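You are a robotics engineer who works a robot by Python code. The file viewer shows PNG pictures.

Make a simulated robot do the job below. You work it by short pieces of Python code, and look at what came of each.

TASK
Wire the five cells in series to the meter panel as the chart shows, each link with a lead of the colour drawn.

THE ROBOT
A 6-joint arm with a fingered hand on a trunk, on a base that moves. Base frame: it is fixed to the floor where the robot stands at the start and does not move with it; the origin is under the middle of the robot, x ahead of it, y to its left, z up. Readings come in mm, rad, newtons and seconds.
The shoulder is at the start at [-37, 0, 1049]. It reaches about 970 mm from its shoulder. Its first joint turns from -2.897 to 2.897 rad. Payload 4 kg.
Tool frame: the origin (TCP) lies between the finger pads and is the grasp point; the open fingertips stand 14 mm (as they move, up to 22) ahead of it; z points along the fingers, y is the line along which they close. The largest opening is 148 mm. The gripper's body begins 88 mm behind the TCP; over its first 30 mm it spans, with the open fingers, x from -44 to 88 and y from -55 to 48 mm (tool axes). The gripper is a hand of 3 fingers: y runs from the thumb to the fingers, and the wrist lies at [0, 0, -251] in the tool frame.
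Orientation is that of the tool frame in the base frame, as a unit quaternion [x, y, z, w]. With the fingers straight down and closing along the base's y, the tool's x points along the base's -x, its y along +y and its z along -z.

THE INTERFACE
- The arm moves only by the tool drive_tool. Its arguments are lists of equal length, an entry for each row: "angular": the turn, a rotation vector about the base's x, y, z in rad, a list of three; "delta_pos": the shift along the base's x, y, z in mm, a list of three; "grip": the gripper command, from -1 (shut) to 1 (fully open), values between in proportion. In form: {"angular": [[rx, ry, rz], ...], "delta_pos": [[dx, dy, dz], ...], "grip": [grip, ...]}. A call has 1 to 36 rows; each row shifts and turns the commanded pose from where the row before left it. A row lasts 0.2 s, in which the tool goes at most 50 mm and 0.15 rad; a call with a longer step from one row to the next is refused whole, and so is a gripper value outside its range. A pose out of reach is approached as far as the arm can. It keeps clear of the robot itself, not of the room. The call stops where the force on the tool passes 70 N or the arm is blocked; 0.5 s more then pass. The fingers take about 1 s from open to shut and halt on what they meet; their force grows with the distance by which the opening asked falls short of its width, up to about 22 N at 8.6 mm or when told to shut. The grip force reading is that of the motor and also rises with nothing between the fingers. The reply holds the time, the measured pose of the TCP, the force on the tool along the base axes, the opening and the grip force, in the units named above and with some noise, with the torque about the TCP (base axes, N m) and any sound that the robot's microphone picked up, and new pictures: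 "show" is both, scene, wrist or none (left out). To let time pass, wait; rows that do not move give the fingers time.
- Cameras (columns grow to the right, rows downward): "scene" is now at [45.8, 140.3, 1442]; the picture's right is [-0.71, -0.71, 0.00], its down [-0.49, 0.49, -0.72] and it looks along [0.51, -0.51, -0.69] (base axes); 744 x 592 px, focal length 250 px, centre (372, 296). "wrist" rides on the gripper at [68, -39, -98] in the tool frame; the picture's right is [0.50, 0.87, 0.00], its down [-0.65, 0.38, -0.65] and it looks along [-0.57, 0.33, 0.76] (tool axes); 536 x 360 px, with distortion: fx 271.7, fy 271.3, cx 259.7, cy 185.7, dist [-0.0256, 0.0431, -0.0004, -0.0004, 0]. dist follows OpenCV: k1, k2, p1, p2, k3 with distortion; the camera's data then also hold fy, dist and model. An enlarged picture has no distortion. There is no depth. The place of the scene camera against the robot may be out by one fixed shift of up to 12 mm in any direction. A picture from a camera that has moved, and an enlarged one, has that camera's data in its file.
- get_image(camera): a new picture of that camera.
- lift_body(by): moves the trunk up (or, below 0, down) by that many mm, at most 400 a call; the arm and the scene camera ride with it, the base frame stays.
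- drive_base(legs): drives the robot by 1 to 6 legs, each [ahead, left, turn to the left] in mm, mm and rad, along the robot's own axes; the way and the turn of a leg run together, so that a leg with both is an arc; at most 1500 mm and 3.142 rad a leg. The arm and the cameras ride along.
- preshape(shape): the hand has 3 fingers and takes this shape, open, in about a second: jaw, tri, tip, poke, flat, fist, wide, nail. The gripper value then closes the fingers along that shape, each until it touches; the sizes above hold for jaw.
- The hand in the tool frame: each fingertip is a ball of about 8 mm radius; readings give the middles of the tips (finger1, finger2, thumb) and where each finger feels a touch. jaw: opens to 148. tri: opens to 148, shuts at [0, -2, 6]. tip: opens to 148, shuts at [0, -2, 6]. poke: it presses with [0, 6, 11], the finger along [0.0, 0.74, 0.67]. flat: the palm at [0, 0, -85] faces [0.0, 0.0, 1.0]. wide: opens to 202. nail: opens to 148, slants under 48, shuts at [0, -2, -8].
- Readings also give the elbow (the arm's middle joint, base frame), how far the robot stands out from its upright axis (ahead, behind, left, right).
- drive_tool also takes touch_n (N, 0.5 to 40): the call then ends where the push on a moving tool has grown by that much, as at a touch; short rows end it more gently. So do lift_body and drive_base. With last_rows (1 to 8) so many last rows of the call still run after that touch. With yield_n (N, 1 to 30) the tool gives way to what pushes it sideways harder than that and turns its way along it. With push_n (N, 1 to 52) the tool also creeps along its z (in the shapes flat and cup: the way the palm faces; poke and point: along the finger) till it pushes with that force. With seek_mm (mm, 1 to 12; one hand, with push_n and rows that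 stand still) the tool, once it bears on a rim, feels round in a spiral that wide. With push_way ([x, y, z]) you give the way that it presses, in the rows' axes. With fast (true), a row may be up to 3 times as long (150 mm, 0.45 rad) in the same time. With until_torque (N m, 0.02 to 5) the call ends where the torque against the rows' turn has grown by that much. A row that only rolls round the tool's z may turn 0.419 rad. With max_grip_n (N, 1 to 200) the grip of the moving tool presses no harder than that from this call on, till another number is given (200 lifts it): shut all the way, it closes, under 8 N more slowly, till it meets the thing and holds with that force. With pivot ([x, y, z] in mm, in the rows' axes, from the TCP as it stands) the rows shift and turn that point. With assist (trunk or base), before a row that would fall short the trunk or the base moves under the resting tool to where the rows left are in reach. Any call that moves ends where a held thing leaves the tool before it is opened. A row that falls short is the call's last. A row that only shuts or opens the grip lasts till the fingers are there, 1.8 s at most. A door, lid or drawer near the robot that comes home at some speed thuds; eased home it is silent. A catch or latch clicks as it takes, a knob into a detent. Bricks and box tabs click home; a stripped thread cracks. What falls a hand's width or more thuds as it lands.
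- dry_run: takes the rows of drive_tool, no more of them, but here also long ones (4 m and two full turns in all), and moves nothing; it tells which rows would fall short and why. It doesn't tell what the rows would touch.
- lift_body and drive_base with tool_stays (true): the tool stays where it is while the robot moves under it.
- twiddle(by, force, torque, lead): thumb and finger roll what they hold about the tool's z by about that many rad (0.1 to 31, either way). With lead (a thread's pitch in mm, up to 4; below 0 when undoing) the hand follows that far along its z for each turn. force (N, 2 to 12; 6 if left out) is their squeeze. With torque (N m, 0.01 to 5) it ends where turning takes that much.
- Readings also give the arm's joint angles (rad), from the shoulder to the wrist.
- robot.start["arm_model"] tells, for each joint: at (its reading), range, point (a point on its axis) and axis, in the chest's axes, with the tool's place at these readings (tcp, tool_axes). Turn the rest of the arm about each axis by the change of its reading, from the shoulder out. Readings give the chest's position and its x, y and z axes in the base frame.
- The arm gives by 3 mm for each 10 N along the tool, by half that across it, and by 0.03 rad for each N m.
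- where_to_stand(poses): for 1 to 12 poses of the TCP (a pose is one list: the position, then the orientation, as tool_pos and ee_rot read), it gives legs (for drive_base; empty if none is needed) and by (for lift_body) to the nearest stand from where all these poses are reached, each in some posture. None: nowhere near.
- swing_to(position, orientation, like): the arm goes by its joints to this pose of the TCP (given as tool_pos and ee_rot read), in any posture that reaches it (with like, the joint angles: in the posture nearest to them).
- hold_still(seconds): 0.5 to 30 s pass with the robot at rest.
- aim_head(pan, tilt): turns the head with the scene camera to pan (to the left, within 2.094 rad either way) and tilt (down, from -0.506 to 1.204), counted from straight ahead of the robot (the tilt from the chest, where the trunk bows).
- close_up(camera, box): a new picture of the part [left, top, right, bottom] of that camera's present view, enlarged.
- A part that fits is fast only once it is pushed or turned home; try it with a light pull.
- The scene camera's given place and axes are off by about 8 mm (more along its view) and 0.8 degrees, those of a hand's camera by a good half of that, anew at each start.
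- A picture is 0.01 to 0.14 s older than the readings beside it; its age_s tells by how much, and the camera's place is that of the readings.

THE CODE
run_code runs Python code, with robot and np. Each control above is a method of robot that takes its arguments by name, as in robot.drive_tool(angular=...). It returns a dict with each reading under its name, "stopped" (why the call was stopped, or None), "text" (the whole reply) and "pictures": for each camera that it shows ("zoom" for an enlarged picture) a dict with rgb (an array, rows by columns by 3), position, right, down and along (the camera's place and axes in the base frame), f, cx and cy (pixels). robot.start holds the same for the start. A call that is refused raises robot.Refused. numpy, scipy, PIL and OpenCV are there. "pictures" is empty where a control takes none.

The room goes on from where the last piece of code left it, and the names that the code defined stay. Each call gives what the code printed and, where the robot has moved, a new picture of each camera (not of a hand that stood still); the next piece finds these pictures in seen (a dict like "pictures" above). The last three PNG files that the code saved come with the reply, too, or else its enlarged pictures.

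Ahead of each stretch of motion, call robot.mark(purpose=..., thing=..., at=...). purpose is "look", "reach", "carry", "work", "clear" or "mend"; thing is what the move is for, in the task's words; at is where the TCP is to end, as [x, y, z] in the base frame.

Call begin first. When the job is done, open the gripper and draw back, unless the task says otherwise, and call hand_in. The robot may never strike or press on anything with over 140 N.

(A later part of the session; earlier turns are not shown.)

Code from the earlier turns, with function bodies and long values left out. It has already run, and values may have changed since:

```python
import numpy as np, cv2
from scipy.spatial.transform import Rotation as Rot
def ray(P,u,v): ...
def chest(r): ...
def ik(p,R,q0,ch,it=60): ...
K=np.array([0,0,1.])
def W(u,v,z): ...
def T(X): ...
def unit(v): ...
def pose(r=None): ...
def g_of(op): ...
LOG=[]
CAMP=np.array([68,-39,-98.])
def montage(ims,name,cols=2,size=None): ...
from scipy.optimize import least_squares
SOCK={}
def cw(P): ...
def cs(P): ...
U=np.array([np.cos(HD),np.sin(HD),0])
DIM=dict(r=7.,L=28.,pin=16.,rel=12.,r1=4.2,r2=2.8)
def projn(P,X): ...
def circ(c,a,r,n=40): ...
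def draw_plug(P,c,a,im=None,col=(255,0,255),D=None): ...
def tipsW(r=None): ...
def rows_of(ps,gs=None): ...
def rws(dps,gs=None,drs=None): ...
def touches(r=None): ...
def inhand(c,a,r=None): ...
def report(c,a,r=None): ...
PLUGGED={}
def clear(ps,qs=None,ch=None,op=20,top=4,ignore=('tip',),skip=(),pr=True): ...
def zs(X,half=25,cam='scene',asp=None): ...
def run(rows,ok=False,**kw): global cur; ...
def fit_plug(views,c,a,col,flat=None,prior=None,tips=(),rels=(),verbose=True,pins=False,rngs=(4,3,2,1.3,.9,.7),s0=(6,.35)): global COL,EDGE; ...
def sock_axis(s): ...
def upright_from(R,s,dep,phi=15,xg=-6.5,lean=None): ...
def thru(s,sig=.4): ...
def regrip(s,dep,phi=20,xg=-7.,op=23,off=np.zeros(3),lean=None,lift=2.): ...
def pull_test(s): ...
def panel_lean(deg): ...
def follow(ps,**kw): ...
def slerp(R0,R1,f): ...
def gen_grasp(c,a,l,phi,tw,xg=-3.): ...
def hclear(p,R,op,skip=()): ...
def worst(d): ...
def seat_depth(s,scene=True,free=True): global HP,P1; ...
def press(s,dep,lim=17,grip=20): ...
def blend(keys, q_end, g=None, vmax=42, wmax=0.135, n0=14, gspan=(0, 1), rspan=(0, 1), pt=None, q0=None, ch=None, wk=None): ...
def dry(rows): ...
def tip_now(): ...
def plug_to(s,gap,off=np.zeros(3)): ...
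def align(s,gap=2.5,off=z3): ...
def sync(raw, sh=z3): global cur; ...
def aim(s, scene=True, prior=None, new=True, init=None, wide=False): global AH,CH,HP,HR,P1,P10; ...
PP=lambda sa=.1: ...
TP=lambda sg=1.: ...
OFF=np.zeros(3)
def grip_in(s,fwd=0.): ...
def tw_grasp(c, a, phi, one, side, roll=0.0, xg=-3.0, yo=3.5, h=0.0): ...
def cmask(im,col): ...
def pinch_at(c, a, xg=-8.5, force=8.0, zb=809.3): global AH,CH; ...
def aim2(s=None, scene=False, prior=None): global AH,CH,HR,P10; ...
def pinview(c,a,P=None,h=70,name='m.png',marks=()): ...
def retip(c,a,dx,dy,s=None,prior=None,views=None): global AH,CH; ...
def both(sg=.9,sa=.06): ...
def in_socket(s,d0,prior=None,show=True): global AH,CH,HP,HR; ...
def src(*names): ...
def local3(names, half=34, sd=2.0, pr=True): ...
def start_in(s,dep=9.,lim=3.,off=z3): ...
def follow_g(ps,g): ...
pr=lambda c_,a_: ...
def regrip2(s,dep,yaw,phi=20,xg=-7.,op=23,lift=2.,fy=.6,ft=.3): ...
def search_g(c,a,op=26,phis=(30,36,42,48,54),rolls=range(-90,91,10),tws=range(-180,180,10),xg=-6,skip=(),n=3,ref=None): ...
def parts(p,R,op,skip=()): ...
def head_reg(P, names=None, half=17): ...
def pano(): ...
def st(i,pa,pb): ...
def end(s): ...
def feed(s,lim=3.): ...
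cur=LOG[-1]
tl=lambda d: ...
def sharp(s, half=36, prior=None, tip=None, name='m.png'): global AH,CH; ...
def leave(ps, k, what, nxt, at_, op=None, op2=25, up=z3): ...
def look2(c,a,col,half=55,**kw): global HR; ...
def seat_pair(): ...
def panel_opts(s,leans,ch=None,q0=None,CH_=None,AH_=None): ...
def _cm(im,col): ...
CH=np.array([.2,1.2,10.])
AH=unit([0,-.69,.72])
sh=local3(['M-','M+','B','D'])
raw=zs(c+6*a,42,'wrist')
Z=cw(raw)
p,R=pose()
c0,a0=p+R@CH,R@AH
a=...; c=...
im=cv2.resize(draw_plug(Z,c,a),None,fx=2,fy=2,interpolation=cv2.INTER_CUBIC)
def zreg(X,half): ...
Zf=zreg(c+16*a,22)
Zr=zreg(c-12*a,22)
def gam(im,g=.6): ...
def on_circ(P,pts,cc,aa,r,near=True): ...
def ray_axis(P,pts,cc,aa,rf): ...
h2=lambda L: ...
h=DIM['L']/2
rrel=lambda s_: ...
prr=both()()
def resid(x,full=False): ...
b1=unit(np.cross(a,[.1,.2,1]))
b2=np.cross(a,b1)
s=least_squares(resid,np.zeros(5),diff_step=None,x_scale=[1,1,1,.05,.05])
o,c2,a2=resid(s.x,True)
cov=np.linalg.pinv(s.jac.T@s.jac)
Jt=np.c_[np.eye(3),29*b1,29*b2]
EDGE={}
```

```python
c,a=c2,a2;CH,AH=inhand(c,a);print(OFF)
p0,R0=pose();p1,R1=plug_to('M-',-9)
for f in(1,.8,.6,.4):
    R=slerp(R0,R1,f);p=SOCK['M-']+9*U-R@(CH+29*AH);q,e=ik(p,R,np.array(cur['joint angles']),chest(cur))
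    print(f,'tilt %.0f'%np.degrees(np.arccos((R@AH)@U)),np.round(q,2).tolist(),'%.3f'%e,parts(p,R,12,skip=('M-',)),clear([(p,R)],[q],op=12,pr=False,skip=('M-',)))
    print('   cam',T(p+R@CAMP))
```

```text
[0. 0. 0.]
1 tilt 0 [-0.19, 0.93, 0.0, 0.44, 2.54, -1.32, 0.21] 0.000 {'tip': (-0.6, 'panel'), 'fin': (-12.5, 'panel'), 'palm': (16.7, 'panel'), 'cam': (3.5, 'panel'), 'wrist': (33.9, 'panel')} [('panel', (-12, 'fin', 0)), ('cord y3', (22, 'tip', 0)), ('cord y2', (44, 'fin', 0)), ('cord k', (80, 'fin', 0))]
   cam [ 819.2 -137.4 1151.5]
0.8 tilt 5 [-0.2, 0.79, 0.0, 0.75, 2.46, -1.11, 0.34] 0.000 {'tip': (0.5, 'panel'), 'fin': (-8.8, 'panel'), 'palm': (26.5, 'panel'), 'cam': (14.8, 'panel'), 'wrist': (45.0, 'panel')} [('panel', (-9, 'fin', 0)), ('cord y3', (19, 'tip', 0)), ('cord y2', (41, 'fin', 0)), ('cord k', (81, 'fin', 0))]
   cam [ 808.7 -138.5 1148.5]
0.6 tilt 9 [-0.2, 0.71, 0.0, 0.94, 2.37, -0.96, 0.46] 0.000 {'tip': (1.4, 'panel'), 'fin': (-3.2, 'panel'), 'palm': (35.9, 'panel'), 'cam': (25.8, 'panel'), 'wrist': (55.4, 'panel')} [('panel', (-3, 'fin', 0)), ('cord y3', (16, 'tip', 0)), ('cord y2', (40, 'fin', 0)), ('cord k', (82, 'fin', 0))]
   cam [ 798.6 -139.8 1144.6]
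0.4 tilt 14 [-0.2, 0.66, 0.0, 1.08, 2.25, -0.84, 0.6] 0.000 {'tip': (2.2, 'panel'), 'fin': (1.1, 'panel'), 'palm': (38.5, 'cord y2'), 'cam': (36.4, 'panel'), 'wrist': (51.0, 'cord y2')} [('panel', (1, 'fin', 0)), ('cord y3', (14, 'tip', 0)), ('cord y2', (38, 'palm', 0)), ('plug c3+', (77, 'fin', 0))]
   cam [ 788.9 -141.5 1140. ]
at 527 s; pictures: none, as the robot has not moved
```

```python
def tip_move(t1,R1,n=None):
    p0,R0=pose();th_=CH+29*AH;t0=p0+R0@th_
    n=n or int(max(2,np.ceil(Rot.from_matrix(R1@R0.T).magnitude()/.06)+1,np.ceil(np.linalg.norm(t1-t0)/5)));ps=[(p0,R0)]
    for i in range(1,n+1):
        f=.5-.5*np.cos(np.pi*i/n);R=slerp(R0,R1,f);ps.append((t0+(t1-t0)*f-R@th_,R))
    follow(ps+[ps[-1]])
Rf=slerp(R0,R1,.3);af=Rf@AH;t1=SOCK['M-']-2.2*af
robot.mark(purpose='carry',thing='blue lead, first plug, to the ammeter − socket',at=[float(x) for x in t1-Rf@(CH+29*AH)])
tip_move(t1,Rf);touches();print(cur['fingertips'],cur['touch'])
def look_tip(s,names,half=30):
    global sh,Z,raw
    robot.get_image(camera='wrist');sh=local3(names);p,R=pose();raw=zs(p+R@(CH+20*AH),half,'wrist');sync(raw,sh);Z=cw(raw);Z['position']=Z['position']+sh;p,R=pose();c,a=p+R@CH,R@AH
    print('tip - socket',T(c+29*a-SOCK[s]),'tilt %.1f'%np.degrees(np.arccos(a@sock_axis(s))),'tip px',(projn(Z,c+28.8*a)[0]*2+.5).round())
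    global EDGE;EDGE={};im=cv2.resize(draw_plug(Z,c,a),None,fx=2,fy=2,interpolation=cv2.INTER_CUBIC);cv2.drawMarker(im,tuple(int(v) for v in projn(Z,SOCK[s])[0]*2+.5),(0,255,0),0,14);montage([im],'m.png',1);return c,a
c,a=look_tip('M-',['M-','M+','D'])
```

```text
t 527.7 | uvz [ 806.9 -130.3 1018. ] F [-0.6 -0.4 -0.4] w 14.9 gf 7.4 q [-0.21, 0.6, 0.0, 1.21, 2.16, -0.77, 0.72] 
    stops so far 1
   tipsW [array([ 807.6, -141.4, 1018.9]), array([ 807.3, -122.9, 1008.3]), array([ 815.3, -128.4, 1022. ])] touchW [array([ 809.3, -142.1, 1010. ]), array([ 809.8, -131.1, 1004.4]), None]
[[10.1, 2.6, 3.8], [-11.2, 2.8, 4.0], [0.4, -9.2, 2.1]] [[6.4, 6.6, 11.1], [-6.0, 5.8, 11.2], None]
    M- [0.7 1.3] 1.32 ray [ 0.5  0.1 -0.9]
    M+ [1.  1.4] 1.57 ray [ 0.5 -0.2 -0.8]
    D [-0.3  1.7] 1.13 ray [ 0.4  0.7 -0.6]
   shift [ 1.8 -0.4 -0.5] res 1.2
tip - socket [-0.8 -0.   0.7] tilt 16.5 tip px [413. 230.]
at 528 s; pictures: scene, wrist, m.png
```

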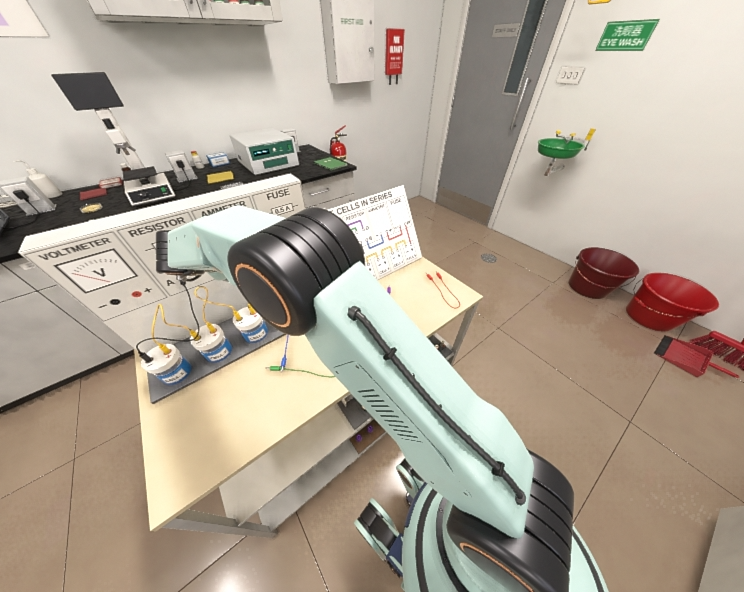

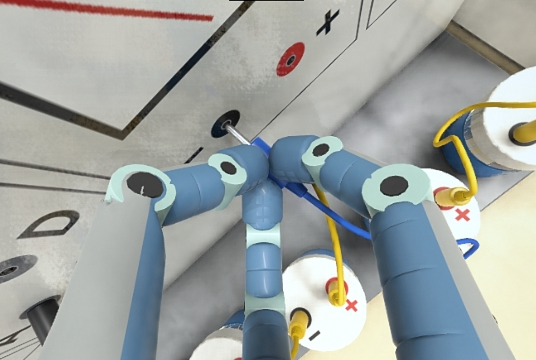

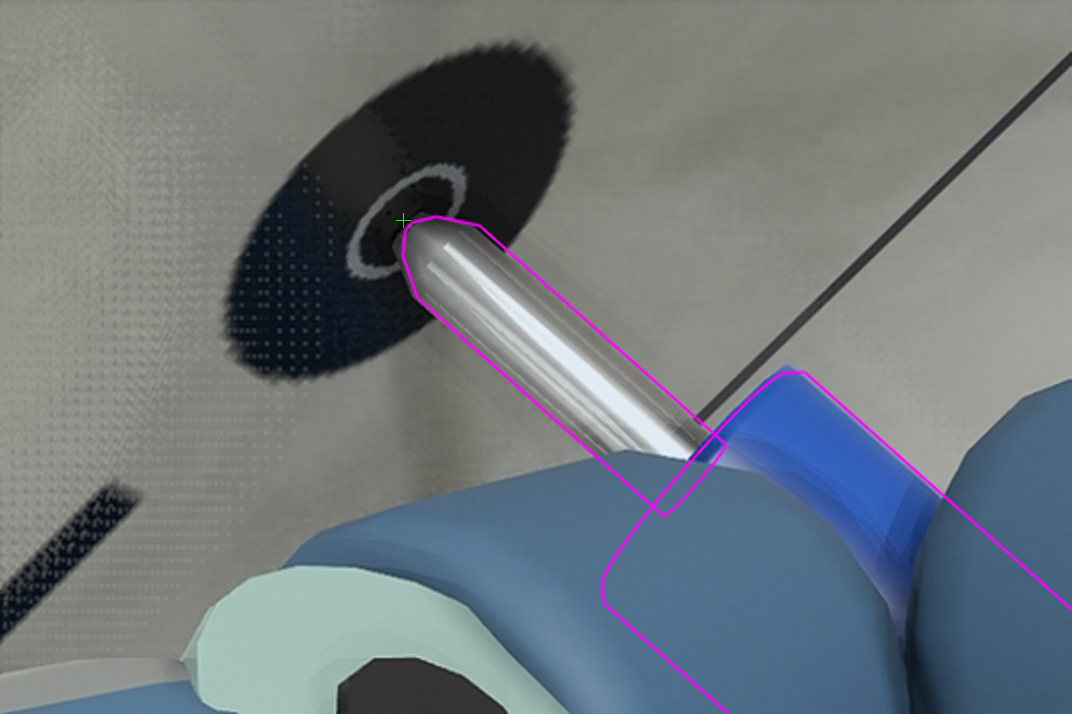

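```python
e=SOCK['M-']-(c+29*a)
robot.mark(purpose='work',thing='push the blue plug into the ammeter − socket',at=[float(x) for x in pose()[0]+15*U+7*K])
run(rws([e+.3*a,1.5*a,1.4*U]),touch_n=2.5,ok=True);touches();print(cur['fingertips'],cur['touch'])
c,a=look_tip('M-',['M+','D'])
```

```text
t 529.0 | uvz [ 809.2 -131.  1018.9] F [-0.6  1.3  0.9] w 14.8 gf 8.4 q [-0.2, 0.61, 0.0, 1.19, 2.17, -0.78, 0.7] STOP: stopped in row 3: the held thing left the tool; the commanded pose is now the measured one
    stops so far 1
   tipsW [array([ 809.9, -142.1, 1019.9]), array([ 808.9, -124.7, 1008. ]), array([ 817.6, -129.1, 1022.9])] touchW [array([ 811.7, -142.5, 1011.6]), array([ 811.9, -131.5, 1005. ]), None]
[[10.1, 2.6, 3.8], [-10.9, 4.4, 4.7], [0.4, -9.2, 2.1]] [[6.4, 6.1, 10.6], [-6.4, 6.1, 11.1], None]
    M+ [0.8 0.4] 1.52 ray [ 0.4 -0.2 -0.9]
    D [0.3 0.5] 1.13 ray [ 0.4  0.7 -0.6]
   shift [ 0.9  0.3 -0.1] res 0.5
tip - socket [ 2.4 -0.2  3.4] tilt 16.5 tip px [378. 183.]
at 530 s; pictures: scene, wrist, m.png
```

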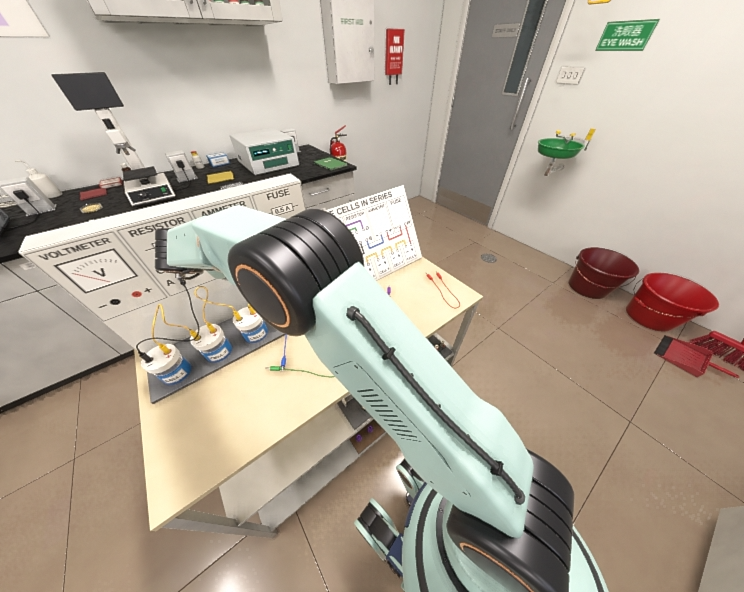

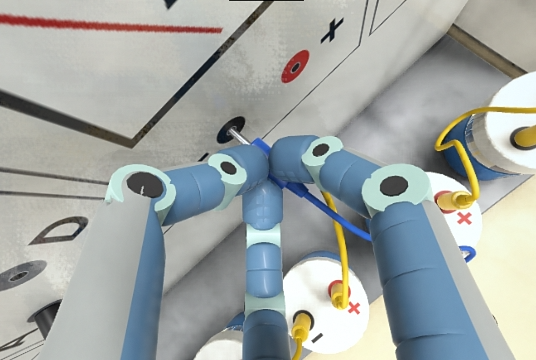

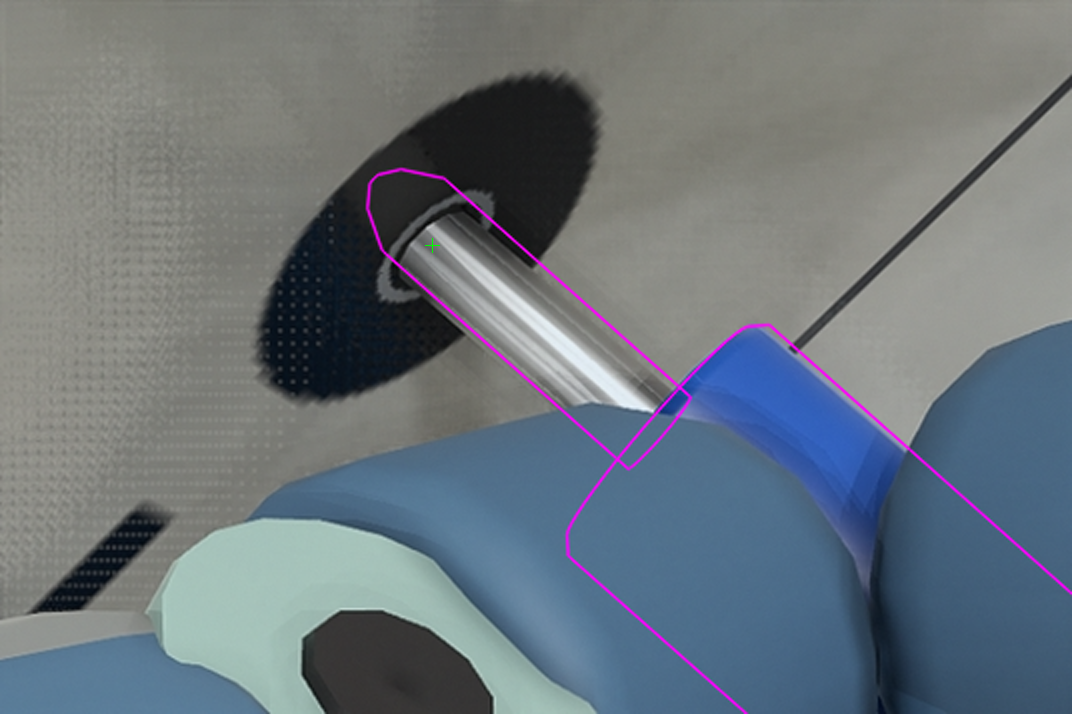

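```python
def pinch_pt():
    p,R=pose();return p+R@np.mean([t for t in cur['touch'][:2]],axis=0)
m=pinch_pt();e=SOCK['M-']-m;lat=e-(e@U)*U;fw=e@U-(33.8-9.8);print(T(e),fw)
run(rws([lat*.3+.1*fw*U,lat*.3+.12*fw*U,lat*.25+.2*fw*U,lat*.15+.28*fw*U,.3*fw*U]),touch_n=3.5,ok=True);touches();print(cur['fingertips'],cur['touch'])
c,a,dep=in_socket('M-',8.5)
```

```text
[30.9  3.3  4.8] 6.9130067017502235
t 533.4 | uvz [ 816.2 -128.7 1024.9] F [-1.9 -0.8 -0.2] w 14.9 gf 8.2 q [-0.21, 0.63, 0.0, 1.14, 2.19, -0.8, 0.67] 
    stops so far 1
   tipsW [array([ 816.6, -140.7, 1025. ]), array([ 815.8, -122.4, 1014. ]), array([ 824.5, -126.8, 1028.9])] touchW [array([ 819.2, -139.7, 1017.1]), array([ 818.2, -130. , 1010.6]), None]
[[10.5, 3.6, 4.5], [-10.9, 4.4, 4.7], [0.4, -9.2, 2.1]] [[5.8, 5.8, 11.1], [-5.9, 7.0, 11.3], None]
   on M+ [1.2 0.9]
fit c [ 819.9 -136.  1012.1] a [0.994 0.06  0.088] n [32] cost 4.2 tipsd 0.44 pins 
in hand c [-0.49  7.01 12.4 ] a [ 0.   -0.82  0.57] phi 55.1 az -90
    touch x 0.3 r 6.5 ang -74
    touch x -0.6 r 5.5 ang 81
depth 4.3 tilt 6.0
at 534 s; pictures: scene, wrist, m.png
```

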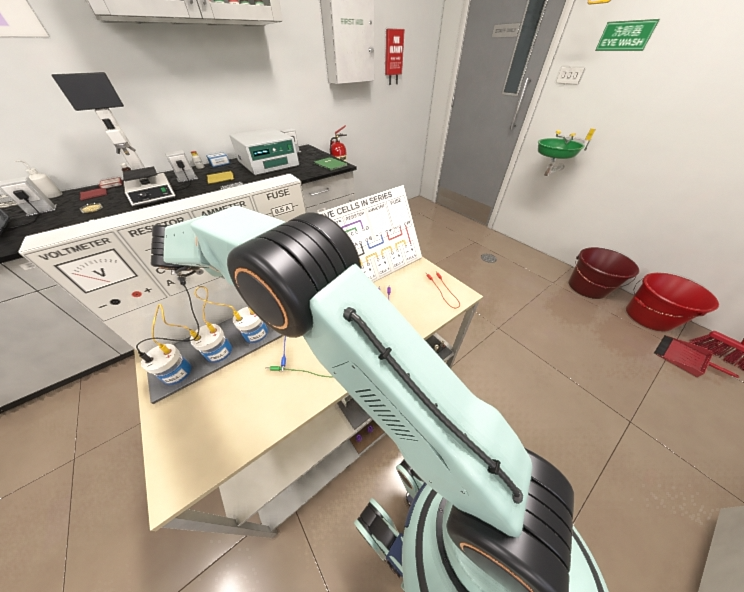

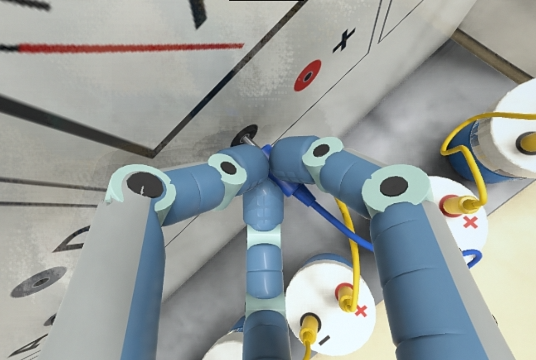

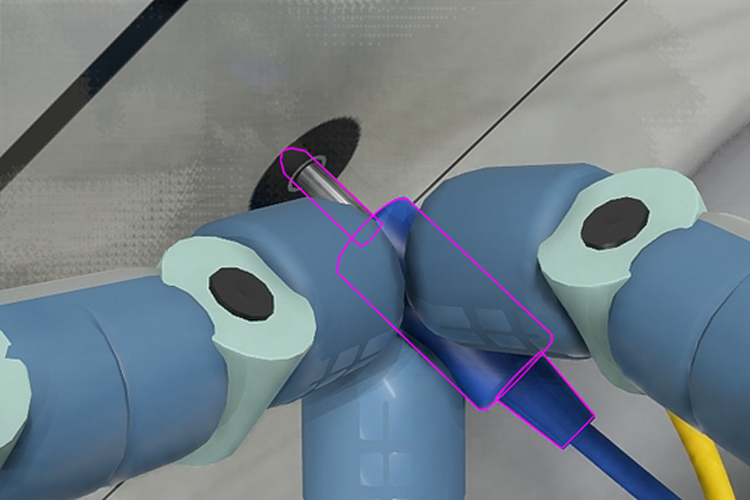

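```python
sh=local3(['M+','D','B']);raw=zs(c+8*a,40,'wrist');sync(raw,sh);Z=cw(raw);Z['position']=Z['position']+sh
t_=thru('M-',.3);pb=both()()
c,a=fit_plug([Z],c,a,'b',prior=lambda c,a:np.r_[t_(c,a),pb(c,a)],rngs=(1.5,1.2,1.,.8,.6),s0=(2.5,.15));report(c,a);CH,AH=inhand(c,a);print('depth %.1f'%((c+29*a-SOCK['M-'])@U),T(a).round(3))
montage([cv2.resize(draw_plug(Z,c,a),None,fx=2,fy=2,interpolation=cv2.INTER_CUBIC)],'m.png',1)
p0,R0=pose();print('now',parts(p0,R0,12,skip=('M-',)))
mp=np.array([0,CH[1],CH[2]])+AH*0
for dg in(0,6,10,14):
    R=R0@Rot.from_rotvec([np.radians(dg),0,0]).as_matrix();
    if (R[:,2]@U)<(R0[:,2]@U): R=R0@Rot.from_rotvec([-np.radians(dg),0,0]).as_matrix()
    p=SOCK['M-']+(10-29)*U-R@CH;q,e=ik(p,R,np.array(cur['joint angles']),chest(cur));print(dg,'phi %.0f'%np.degrees(np.arccos(R[:,2]@U)),np.round(q,2).tolist(),parts(p,R,12,skip=('M-',)))
```

```text
M+ [1.3 1. ] 1.59 ray [ 0.4 -0.3 -0.9]
    D [1.  0.8] 1.08 ray [ 0.4  0.7 -0.6]
   shift [1.4 0.2 0.3] res 0.7
fit c [ 819.7 -135.8 1012.8] a [0.997 0.053 0.062] n [18] cost 1.1 tipsd 0.35 pins 
in hand c [-0.28  6.69 11.7 ] a [-0.   -0.81  0.59] phi 53.6 az -90
    touch x 0.3 r 6.2 ang -81
    touch x -0.5 r 5.6 ang 88
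depth 4.2 [1.  0.1 0.1]
now {'tip': (3.1, 'panel'), 'fin': (2.9, 'panel'), 'palm': (40.5, 'cord y2'), 'cam': (42.5, 'panel'), 'wrist': (53.9, 'cord y2')}
0 phi 49 [-0.2, 0.65, 0.0, 1.1, 2.21, -0.81, 0.64] {'tip': (-2.6, 'panel'), 'fin': (-2.8, 'panel'), 'palm': (41.1, 'cord y2'), 'cam': (36.8, 'panel'), 'wrist': (53.3, 'cord y2')}
6 phi 43 [-0.2, 0.59, 0.0, 1.25, 2.02, -0.68, 0.84] {'tip': (-0.6, 'panel'), 'fin': (1.5, 'panel'), 'palm': (37.8, 'cord y2'), 'cam': (49.3, 'panel'), 'wrist': (51.2, 'cord y2')}
10 phi 39 [-0.19, 0.57, 0.0, 1.33, 1.85, -0.61, 1.0] {'tip': (0.8, 'panel'), 'fin': (4.4, 'panel'), 'palm': (36.3, 'cord y2'), 'cam': (57.4, 'panel'), 'wrist': (50.5, 'cord y2')}
14 phi 35 [-0.19, 0.55, 0.0, 1.41, 1.65, -0.56, 1.2] {'tip': (2.3, 'panel'), 'fin': (7.3, 'panel'), 'palm': (35.7, 'cord y2'), 'cam': (65.1, 'panel'), 'wrist': (50.6, 'cord y2')}
at 537 s; pictures: m.png
```

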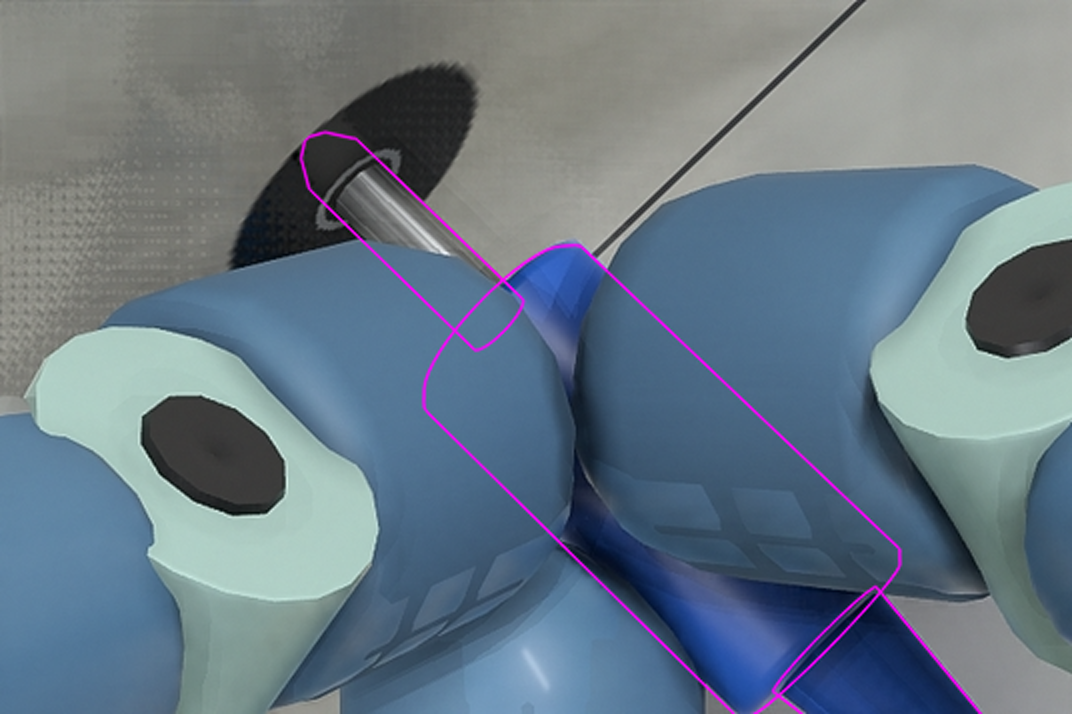

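```python
R1=R0@Rot.from_rotvec([np.radians(12),0,0]).as_matrix()
if R1[:,2]@U<R0[:,2]@U: R1=R0@Rot.from_rotvec([-np.radians(12),0,0]).as_matrix()
x=R1[:,0];x2=unit(x-(x@U)*U);R1=Rot.from_rotvec(np.cross(x,x2)).as_matrix()@R1;print('side tilt %.1f'%np.degrees(x@U))
e=SOCK['M-']-c;lat=e-(e@U)*U
ps=[(p0,R0)]+[(c+lat*fl+fw*U-slerp(R0,R1,f)@CH,slerp(R0,R1,f)) for f,fl,fw in[(.2,.5,.1),(.55,.9,.3),(.85,1,.8),(1,1,1.8),(1,1,3.2),(1,1,4.6),(1,1,6)]]
run(rows_of(ps),touch_n=4,max_grip_n=12,ok=True);touches();print(cur['fingertips'],cur['touch'])
c,a,dep=in_socket('M-',8.5)
```

```text
side tilt 0.7
t 540.6 | uvz [ 819.9 -127.8 1025.1] F [-2.   0.6 -0.2] w 0.9 gf 11.5 q [-0.2, 0.56, 0.0, 1.37, 1.74, -0.6, 1.12] 
    stops so far 1
   tipsW [array([ 822.9, -140.1, 1023.3]), array([ 823.8, -123. , 1014.5]), array([ 827.9, -125.8, 1026.5])] touchW [array([ 826.4, -138.9, 1016.8]), array([ 827. , -129.6, 1012.4]), None]
[[9.8, 4.2, 7.0], [-9.4, 3.2, 7.2], [-1.1, -6.6, 5.0]] [[5.6, 6.2, 12.8], [-4.7, 5.3, 12.8], None]
   on M+ [0.9 2.1]
fit c [ 820.9 -136.3 1009.4] a [0.977 0.068 0.201] n [30] cost 6.7 tipsd 0.50 pins 
in hand c [-0.7  13.33 11.26] a [ 0.03 -0.76  0.65] phi 49.2 az -87
    touch x 6.6 r 7.0 ang -58
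    touch x 6.9 r 5.9 ang 48
depth 4.8 tilt 12.2
at 541 s; pictures: scene, wrist, m.png
```

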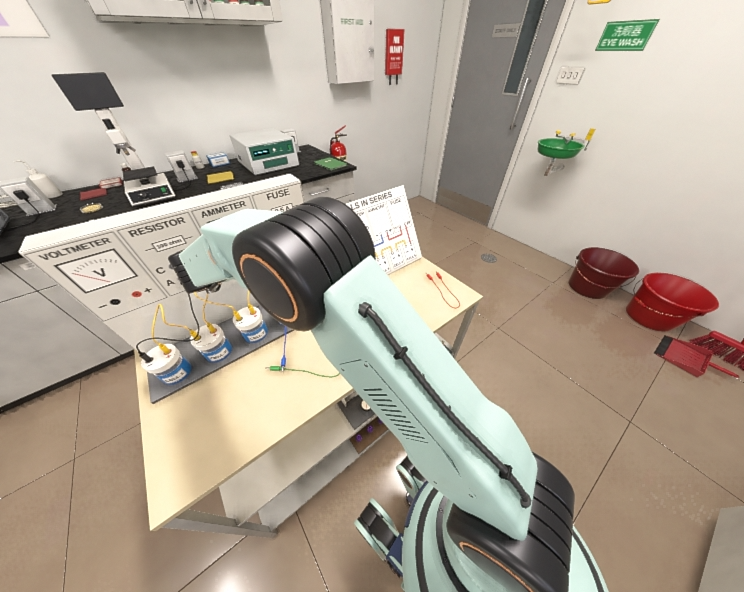

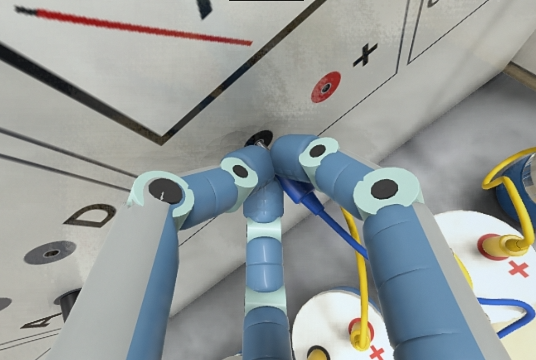

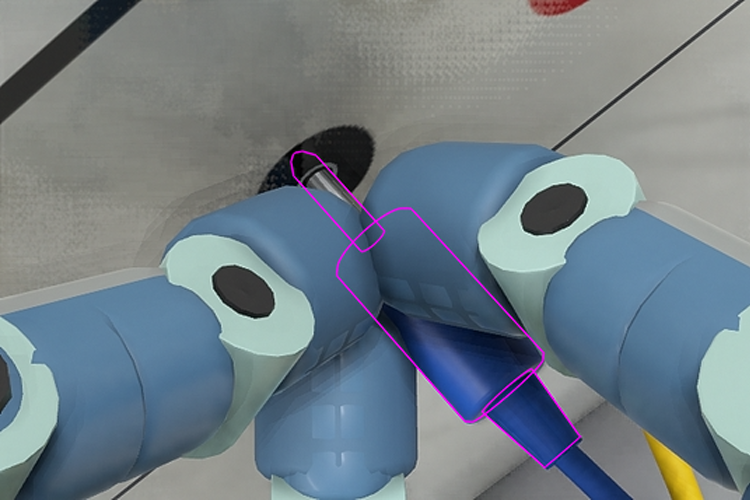

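```python
robot.mark(purpose='mend',thing='take a new hold of the blue plug in the ammeter − socket',at=[float(x) for x in upright_from(pose()[1],'M-',5,20,-7)[0]])
cur=LOG[-1]
run(rws([.8*panel_lean(30)+.3*U,.4*panel_lean(30)],[g_of(9),g_of(23)]),ok=True);touches();print(cur['fingertips'],cur['touch'])
c,a,dep=in_socket('M-',4.8);print(T(a))
```

```text
t 542.2 | uvz [ 820.  -126.7 1025.2] F [-1.6  0.2 -0.1] w 22.8 gf 0.0 q [-0.2, 0.56, 0.0, 1.37, 1.75, -0.6, 1.12] 
    stops so far 1
   tipsW [array([ 819.1, -146.8, 1023.1]), array([ 819.3, -118.1, 1006.9]), array([ 835.9, -121.1, 1035.7])] touchW [None, None, array([ 843.5, -123. , 1030.5])]
[[16.5, 9.7, 6.4], [-16.4, 9.8, 6.5], [0.2, -19.1, 5.5]] [None, None, [-0.8, -19.3, 14.9]]
fit c [ 820.6 -135.5 1010.3] a [0.986 0.039 0.16 ] n [65] cost 6.2 tipsd 0.45 pins 
in hand c [-0.59 14.39 10.51] a [ 0.04 -0.72  0.69] phi 46.2 az -87
    touch x 27.3 r 20.2 ang 6
depth 4.8 tilt 9.4
[1.  0.  0.2]
at 542 s; pictures: scene, wrist, m.png
```

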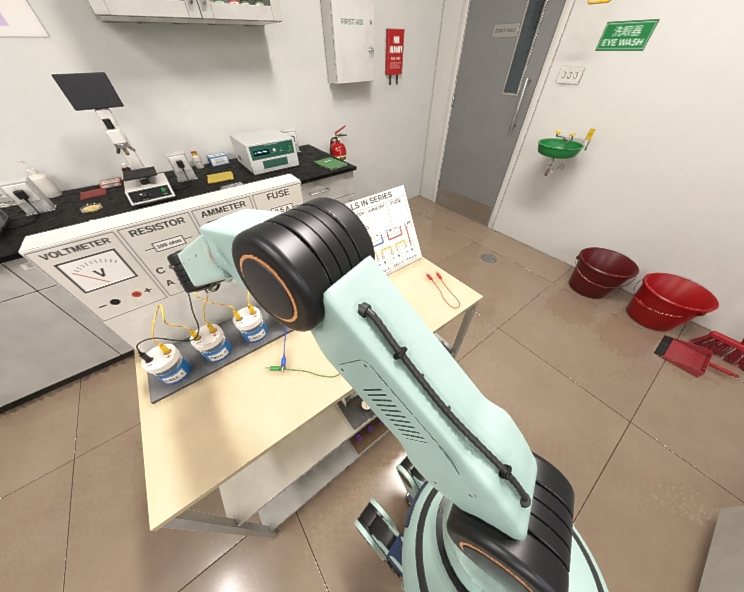

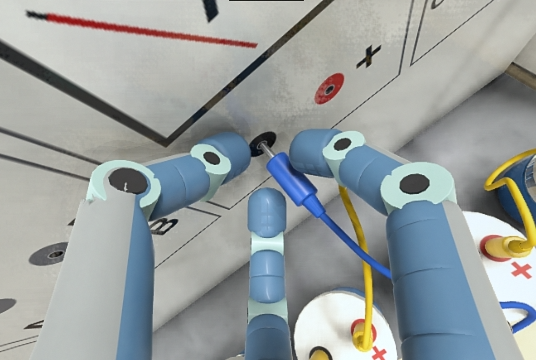

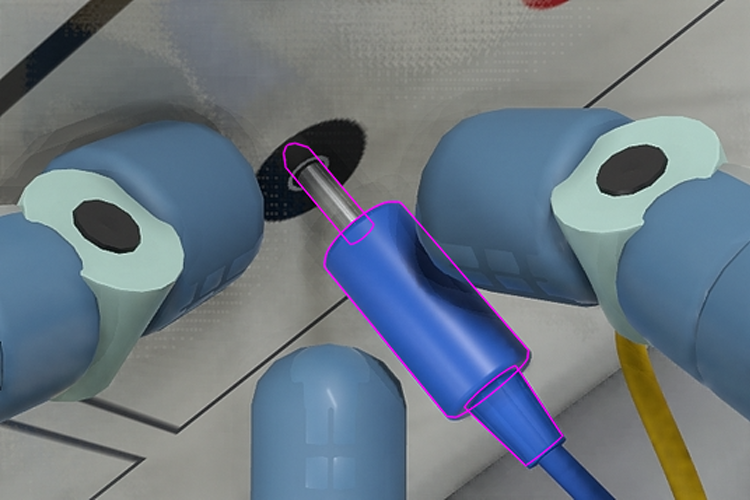

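```python
g_=c-7*a-SOCK['M-'];off=g_-(g_@U)*U;print(T(off))
rows=regrip('M-',4.8,phi=21,xg=-6.,op=23,off=off*.85,lift=3.)
rows['grip']=[g_of(23)]*len(rows['grip'])
# finger tips against the plug's axis along the way
p,R=pose();F=np.array(cur['fingertips'])
for dp,dr in zip(rows['delta_pos'],rows['angular']):
    p=p+dp;R=Rot.from_rotvec(dr).as_matrix()@R;X=p+F@R.T;print(T(p).round(1),'tips along',((X-c)@a).round(1),'radial',np.linalg.norm(np.cross(X-c,a),axis=1).round(1))
dry(rows)
```

```text
[-0.  -1.4 -5.2]
rows 5 err 0.0002 step 0.27 qend [-0.15  0.53  0.    1.65  0.84 -0.63  2.  ] min [-0.2   0.52  0.    1.36  0.84 -0.63  1.12] max [-0.15  0.56  0.    1.65  1.74 -0.56  2.  ] min|q6| 0.56
clear [('cord y3', (5, 'tip', 3)), ('panel', (10, 'tip', 0)), ('cord y2', (36, 'palm', 0)), ('plug c3+', (45, 'fin', 3))]
[ 817.2 -127.7 1025.4] tips along [-2.3 -3.6 16.6] radial [18.2 16.7 27.1]
[ 810.2 -129.  1022.8] tips along [ -8.8 -10.1   8.5] radial [17.9 16.  26.6]
[ 808.8 -131.1 1018.7] tips along [ -9.9 -11.2   5.5] radial [17.3 15.6 23.6]
[ 809.2 -133.6 1013.8] tips along [ -9.6 -11.    4.1] radial [18.  16.9 19.1]
[ 809.6 -134.8 1011.5] tips along [ -9.3 -10.7   3.6] radial [18.9 18.1 16.9]
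dry: every row is in reach
at 542 s; pictures: scene, wrist
```

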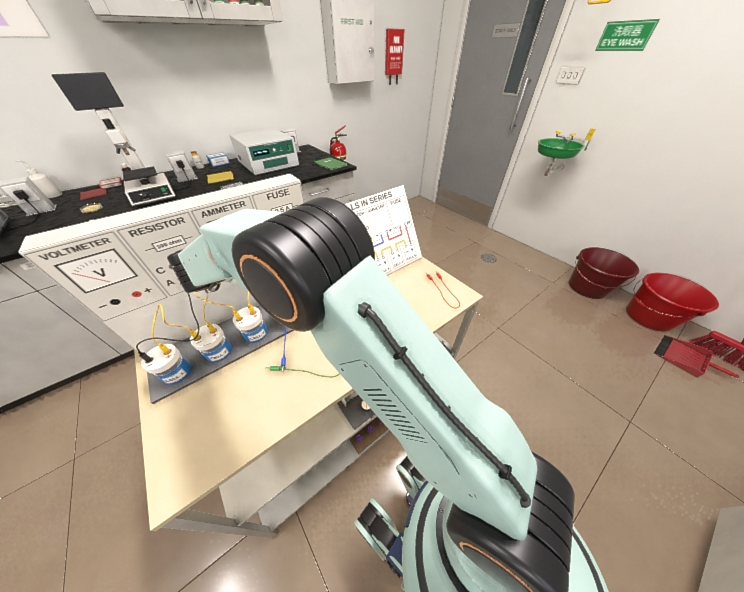

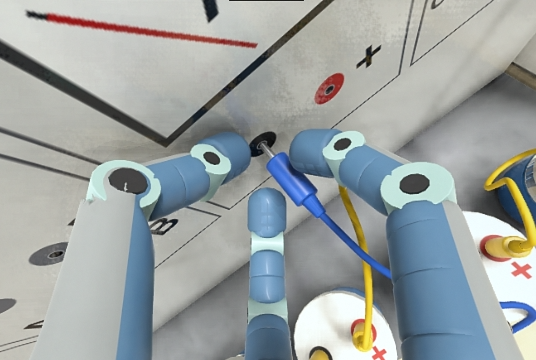

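```python
rows['grip']=[g_of(23)]+[g_of(27)]*(len(rows['grip'])-1)
run(rows,ok=True);touches()
c,a,dep=in_socket('M-',4.8);print(T(a));X=tipsW();print('tips along',((X-c)@a).round(1),'radial',np.linalg.norm(np.cross(X-c,a),axis=1).round(1))
```

```text
t 543.6 | uvz [ 808.3 -134.4 1010.4] F [ 0.   0.5 -0.4] w 25.4 gf 0.0 q [-0.15, 0.53, 0.0, 1.66, 0.84, -0.62, 1.99] 
    stops so far 1
   tipsW [array([ 809.5, -157.4, 1009.2]), array([ 810.4, -124.3,  991.1]), array([ 821.7, -125.6, 1026.3])] touchW []
fit c [ 820.4 -135.5 1010.4] a [0.987 0.03  0.161] n [65] cost 7.6 tipsd 0.46 pins 
in hand c [ 0.22 -3.24 11.59] a [ 0.06 -0.5   0.86] phi 30.2 az -83
depth 4.6 tilt 9.4
[1.  0.  0.2]
tips along [-11.3 -12.4   4.5] radial [22.  19.9 18.9]
at 544 s; pictures: scene, wrist, m.png
```

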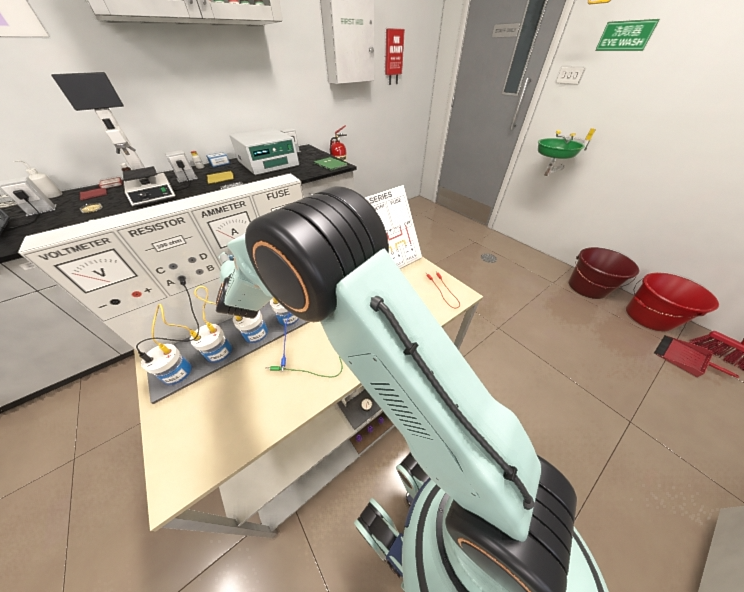

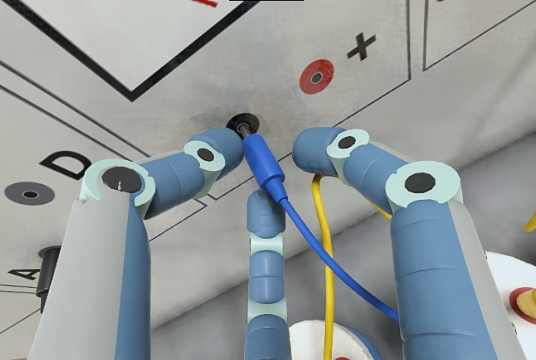

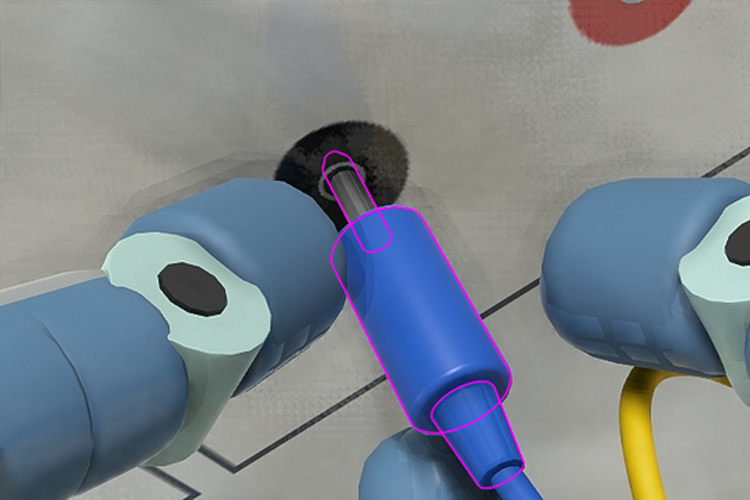

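```python
robot.mark(purpose='work',thing='push the blue plug home in the ammeter − socket',at=[float(x) for x in pose()[0]+14*U+5*K])
grip_in('M-',fwd=2.);print(cur['fingertips'],cur['touch'])
c,a,dep=in_socket('M-',5.5);print(T(a))
```

```text
centre err [-0.   1.1  4.6]
t 545.2 | uvz [ 810.  -131.4 1016.8] F [0.2 0.7 2. ] w 13.2 gf 20.0 q [-0.15, 0.52, 0.0, 1.64, 0.86, -0.61, 1.97] 
    stops so far 1
   tipsW [array([ 813.1, -144.8, 1017.1]), array([ 812.6, -125.8, 1006.1]), array([ 817.8, -127.6, 1023.9])] touchW [array([ 812.5, -140.4, 1015.2]), array([ 812.2, -128.3, 1010.3]), array([ 817.6, -129.7, 1019.5])]
[[11.8, 4.7, 5.1], [-10.1, 5.2, 4.8], [0.1, -10.4, 4.4]] [[7.0, 4.5, 4.4], [-5.9, 3.1, 3.6], [-0.2, -5.7, 5.9]]
fit c [ 818.2 -134.5 1013.5] a [ 0.999 -0.007  0.038] n [38] cost 3.7 tipsd 0.62 pins 
in hand c [-0.26  1.05  8.36] a [ 0.03 -0.39  0.92] phi 22.9 az -86
    touch x -4.8 r 7.6 ang -99
    touch x -5.3 r 5.5 ang 94
    touch x 0.3 r 7.2 ang 3
depth 2.8 tilt 2.2
[ 1. -0.  0.]
at 545 s; pictures: scene, wrist, m.png
```

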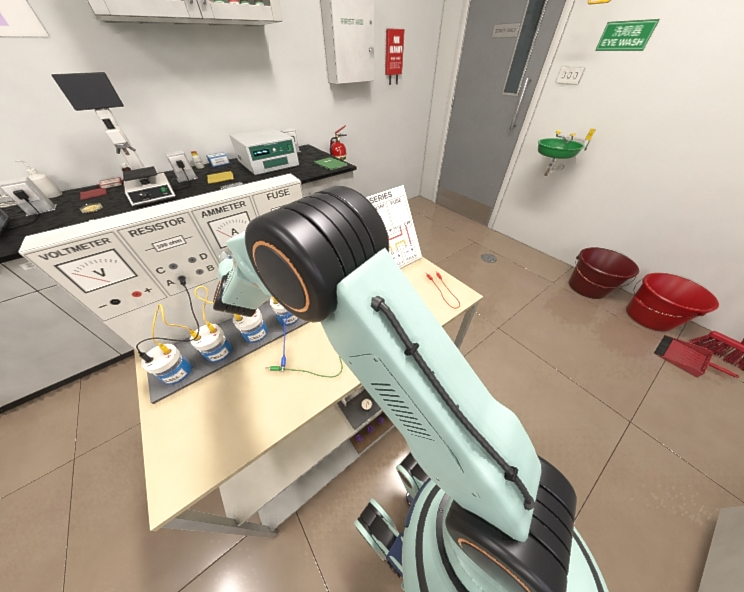

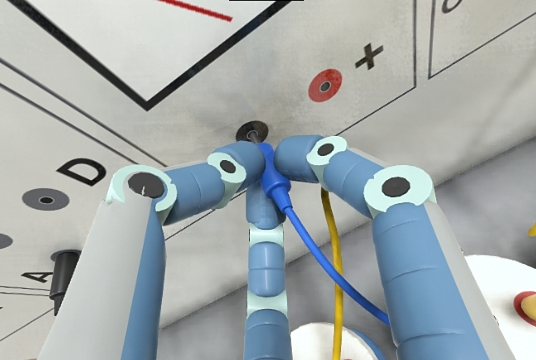

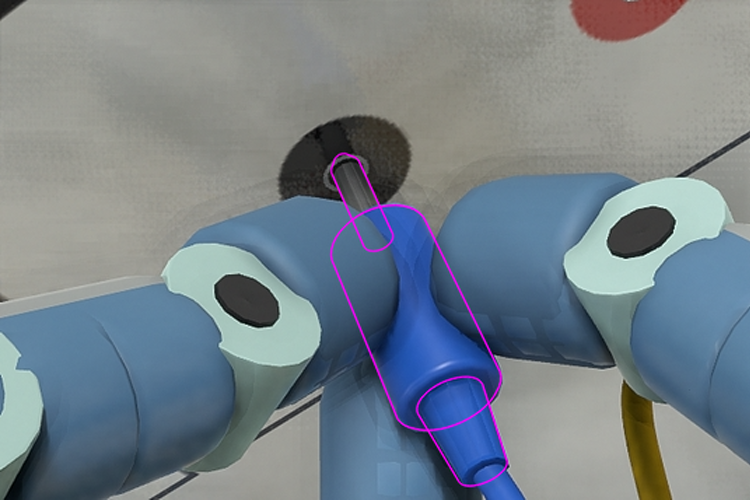

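```python
r=press('M-',4.);print(cur['fingertips'],cur['touch'])
c,a,dep=in_socket('M-',15.5)
```

```text
t 547.9 | uvz [ 825.  -132.3 1017.3] F [-6.7 -0.8  3.4] w 13.3 gf 19.9 q [-0.15, 0.55, 0.0, 1.58, 0.89, -0.58, 1.93] STOP: stopped in row 11: the force on the tool changed by as much as was asked; the commanded po
    heard snap
    stops so far 1
   tipsW [array([ 827.1, -145.6, 1016.4]), array([ 826. , -126.8, 1006.4]), array([ 832.9, -128.4, 1024.4])] touchW [array([ 827. , -140.8, 1016.6]), array([ 826.9, -130.4, 1010.7]), array([ 831.4, -130.9, 1019.6])]
[[11.2, 6.0, 4.5], [-10.1, 6.0, 3.4], [0.1, -10.4, 4.4]] [[7.1, 3.8, 3.5], [-4.9, 3.8, 3.5], [-0.1, -4.8, 5.0]]
   on M+ [-0.6  1.5]
fit c [ 831.4 -134.3 1014.4] a [ 1.    -0.018  0.001] n [31] cost 2.3 tipsd 1.04 pins 
in hand c [0.07 1.83 7.24] a [ 0.02 -0.35  0.94] phi 20.7 az -87
    touch x -4.1 r 7.1 ang -91
    touch x -4.3 r 4.9 ang 99
    touch x 0.2 r 7.0 ang 4
depth 16.0 tilt 1.2
at 548 s; pictures: scene, wrist, m.png
```

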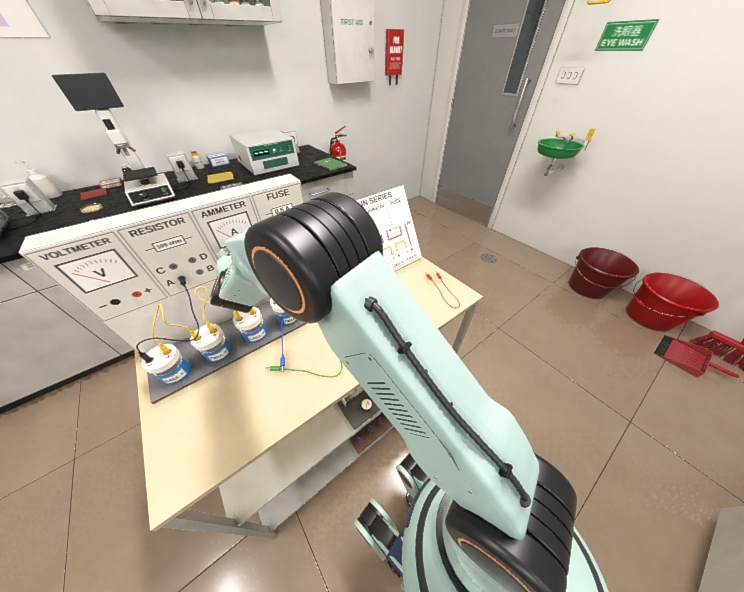

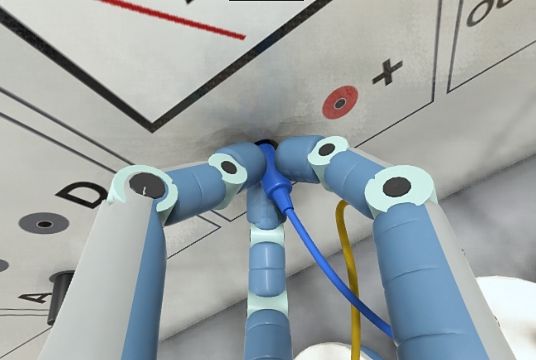

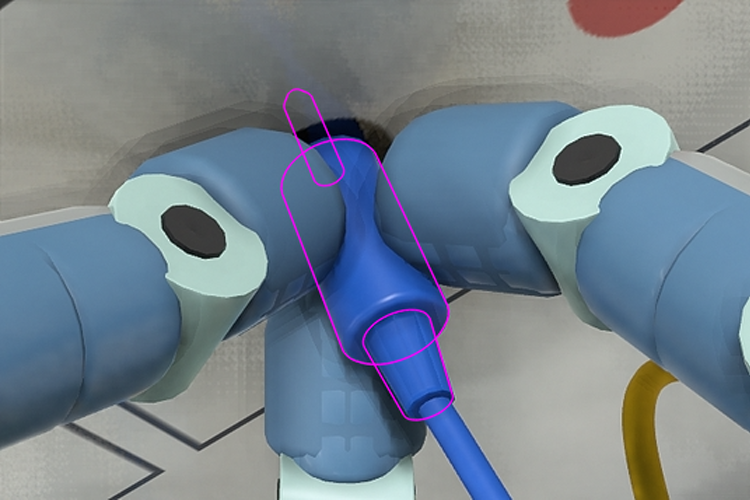

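```python
pull_test('M-');PLUGGED['M-']='b'
zt=cs(zs(W(585,-110,812),20));zw=cs(zs(W(620,-130,850),55))
montage([cv2.resize(zt['rgb'],None,fx=1.3,fy=1.3,interpolation=cv2.INTER_CUBIC)],'m.png',1);montage([zw['rgb']],'m2.png',1)
```

```text
t 548.4 | uvz [ 824.9 -132.4 1017.4] F [-5.2  0.4 -0.2] w 13.3 gf 19.9 q [-0.15, 0.55, 0.0, 1.58, 0.89, -0.58, 1.93] 
    stops so far 1
t 549.8 | uvz [ 825.1 -132.5 1018.4] F [2.  0.3 1. ] w 13.2 gf 20.4 q [-0.15, 0.55, 0.0, 1.59, 0.88, -0.59, 1.94] 
    stops so far 1
moved by pull -0.2 pull 2.0
at 550 s; pictures: scene, wrist, m.png, m2.png
```

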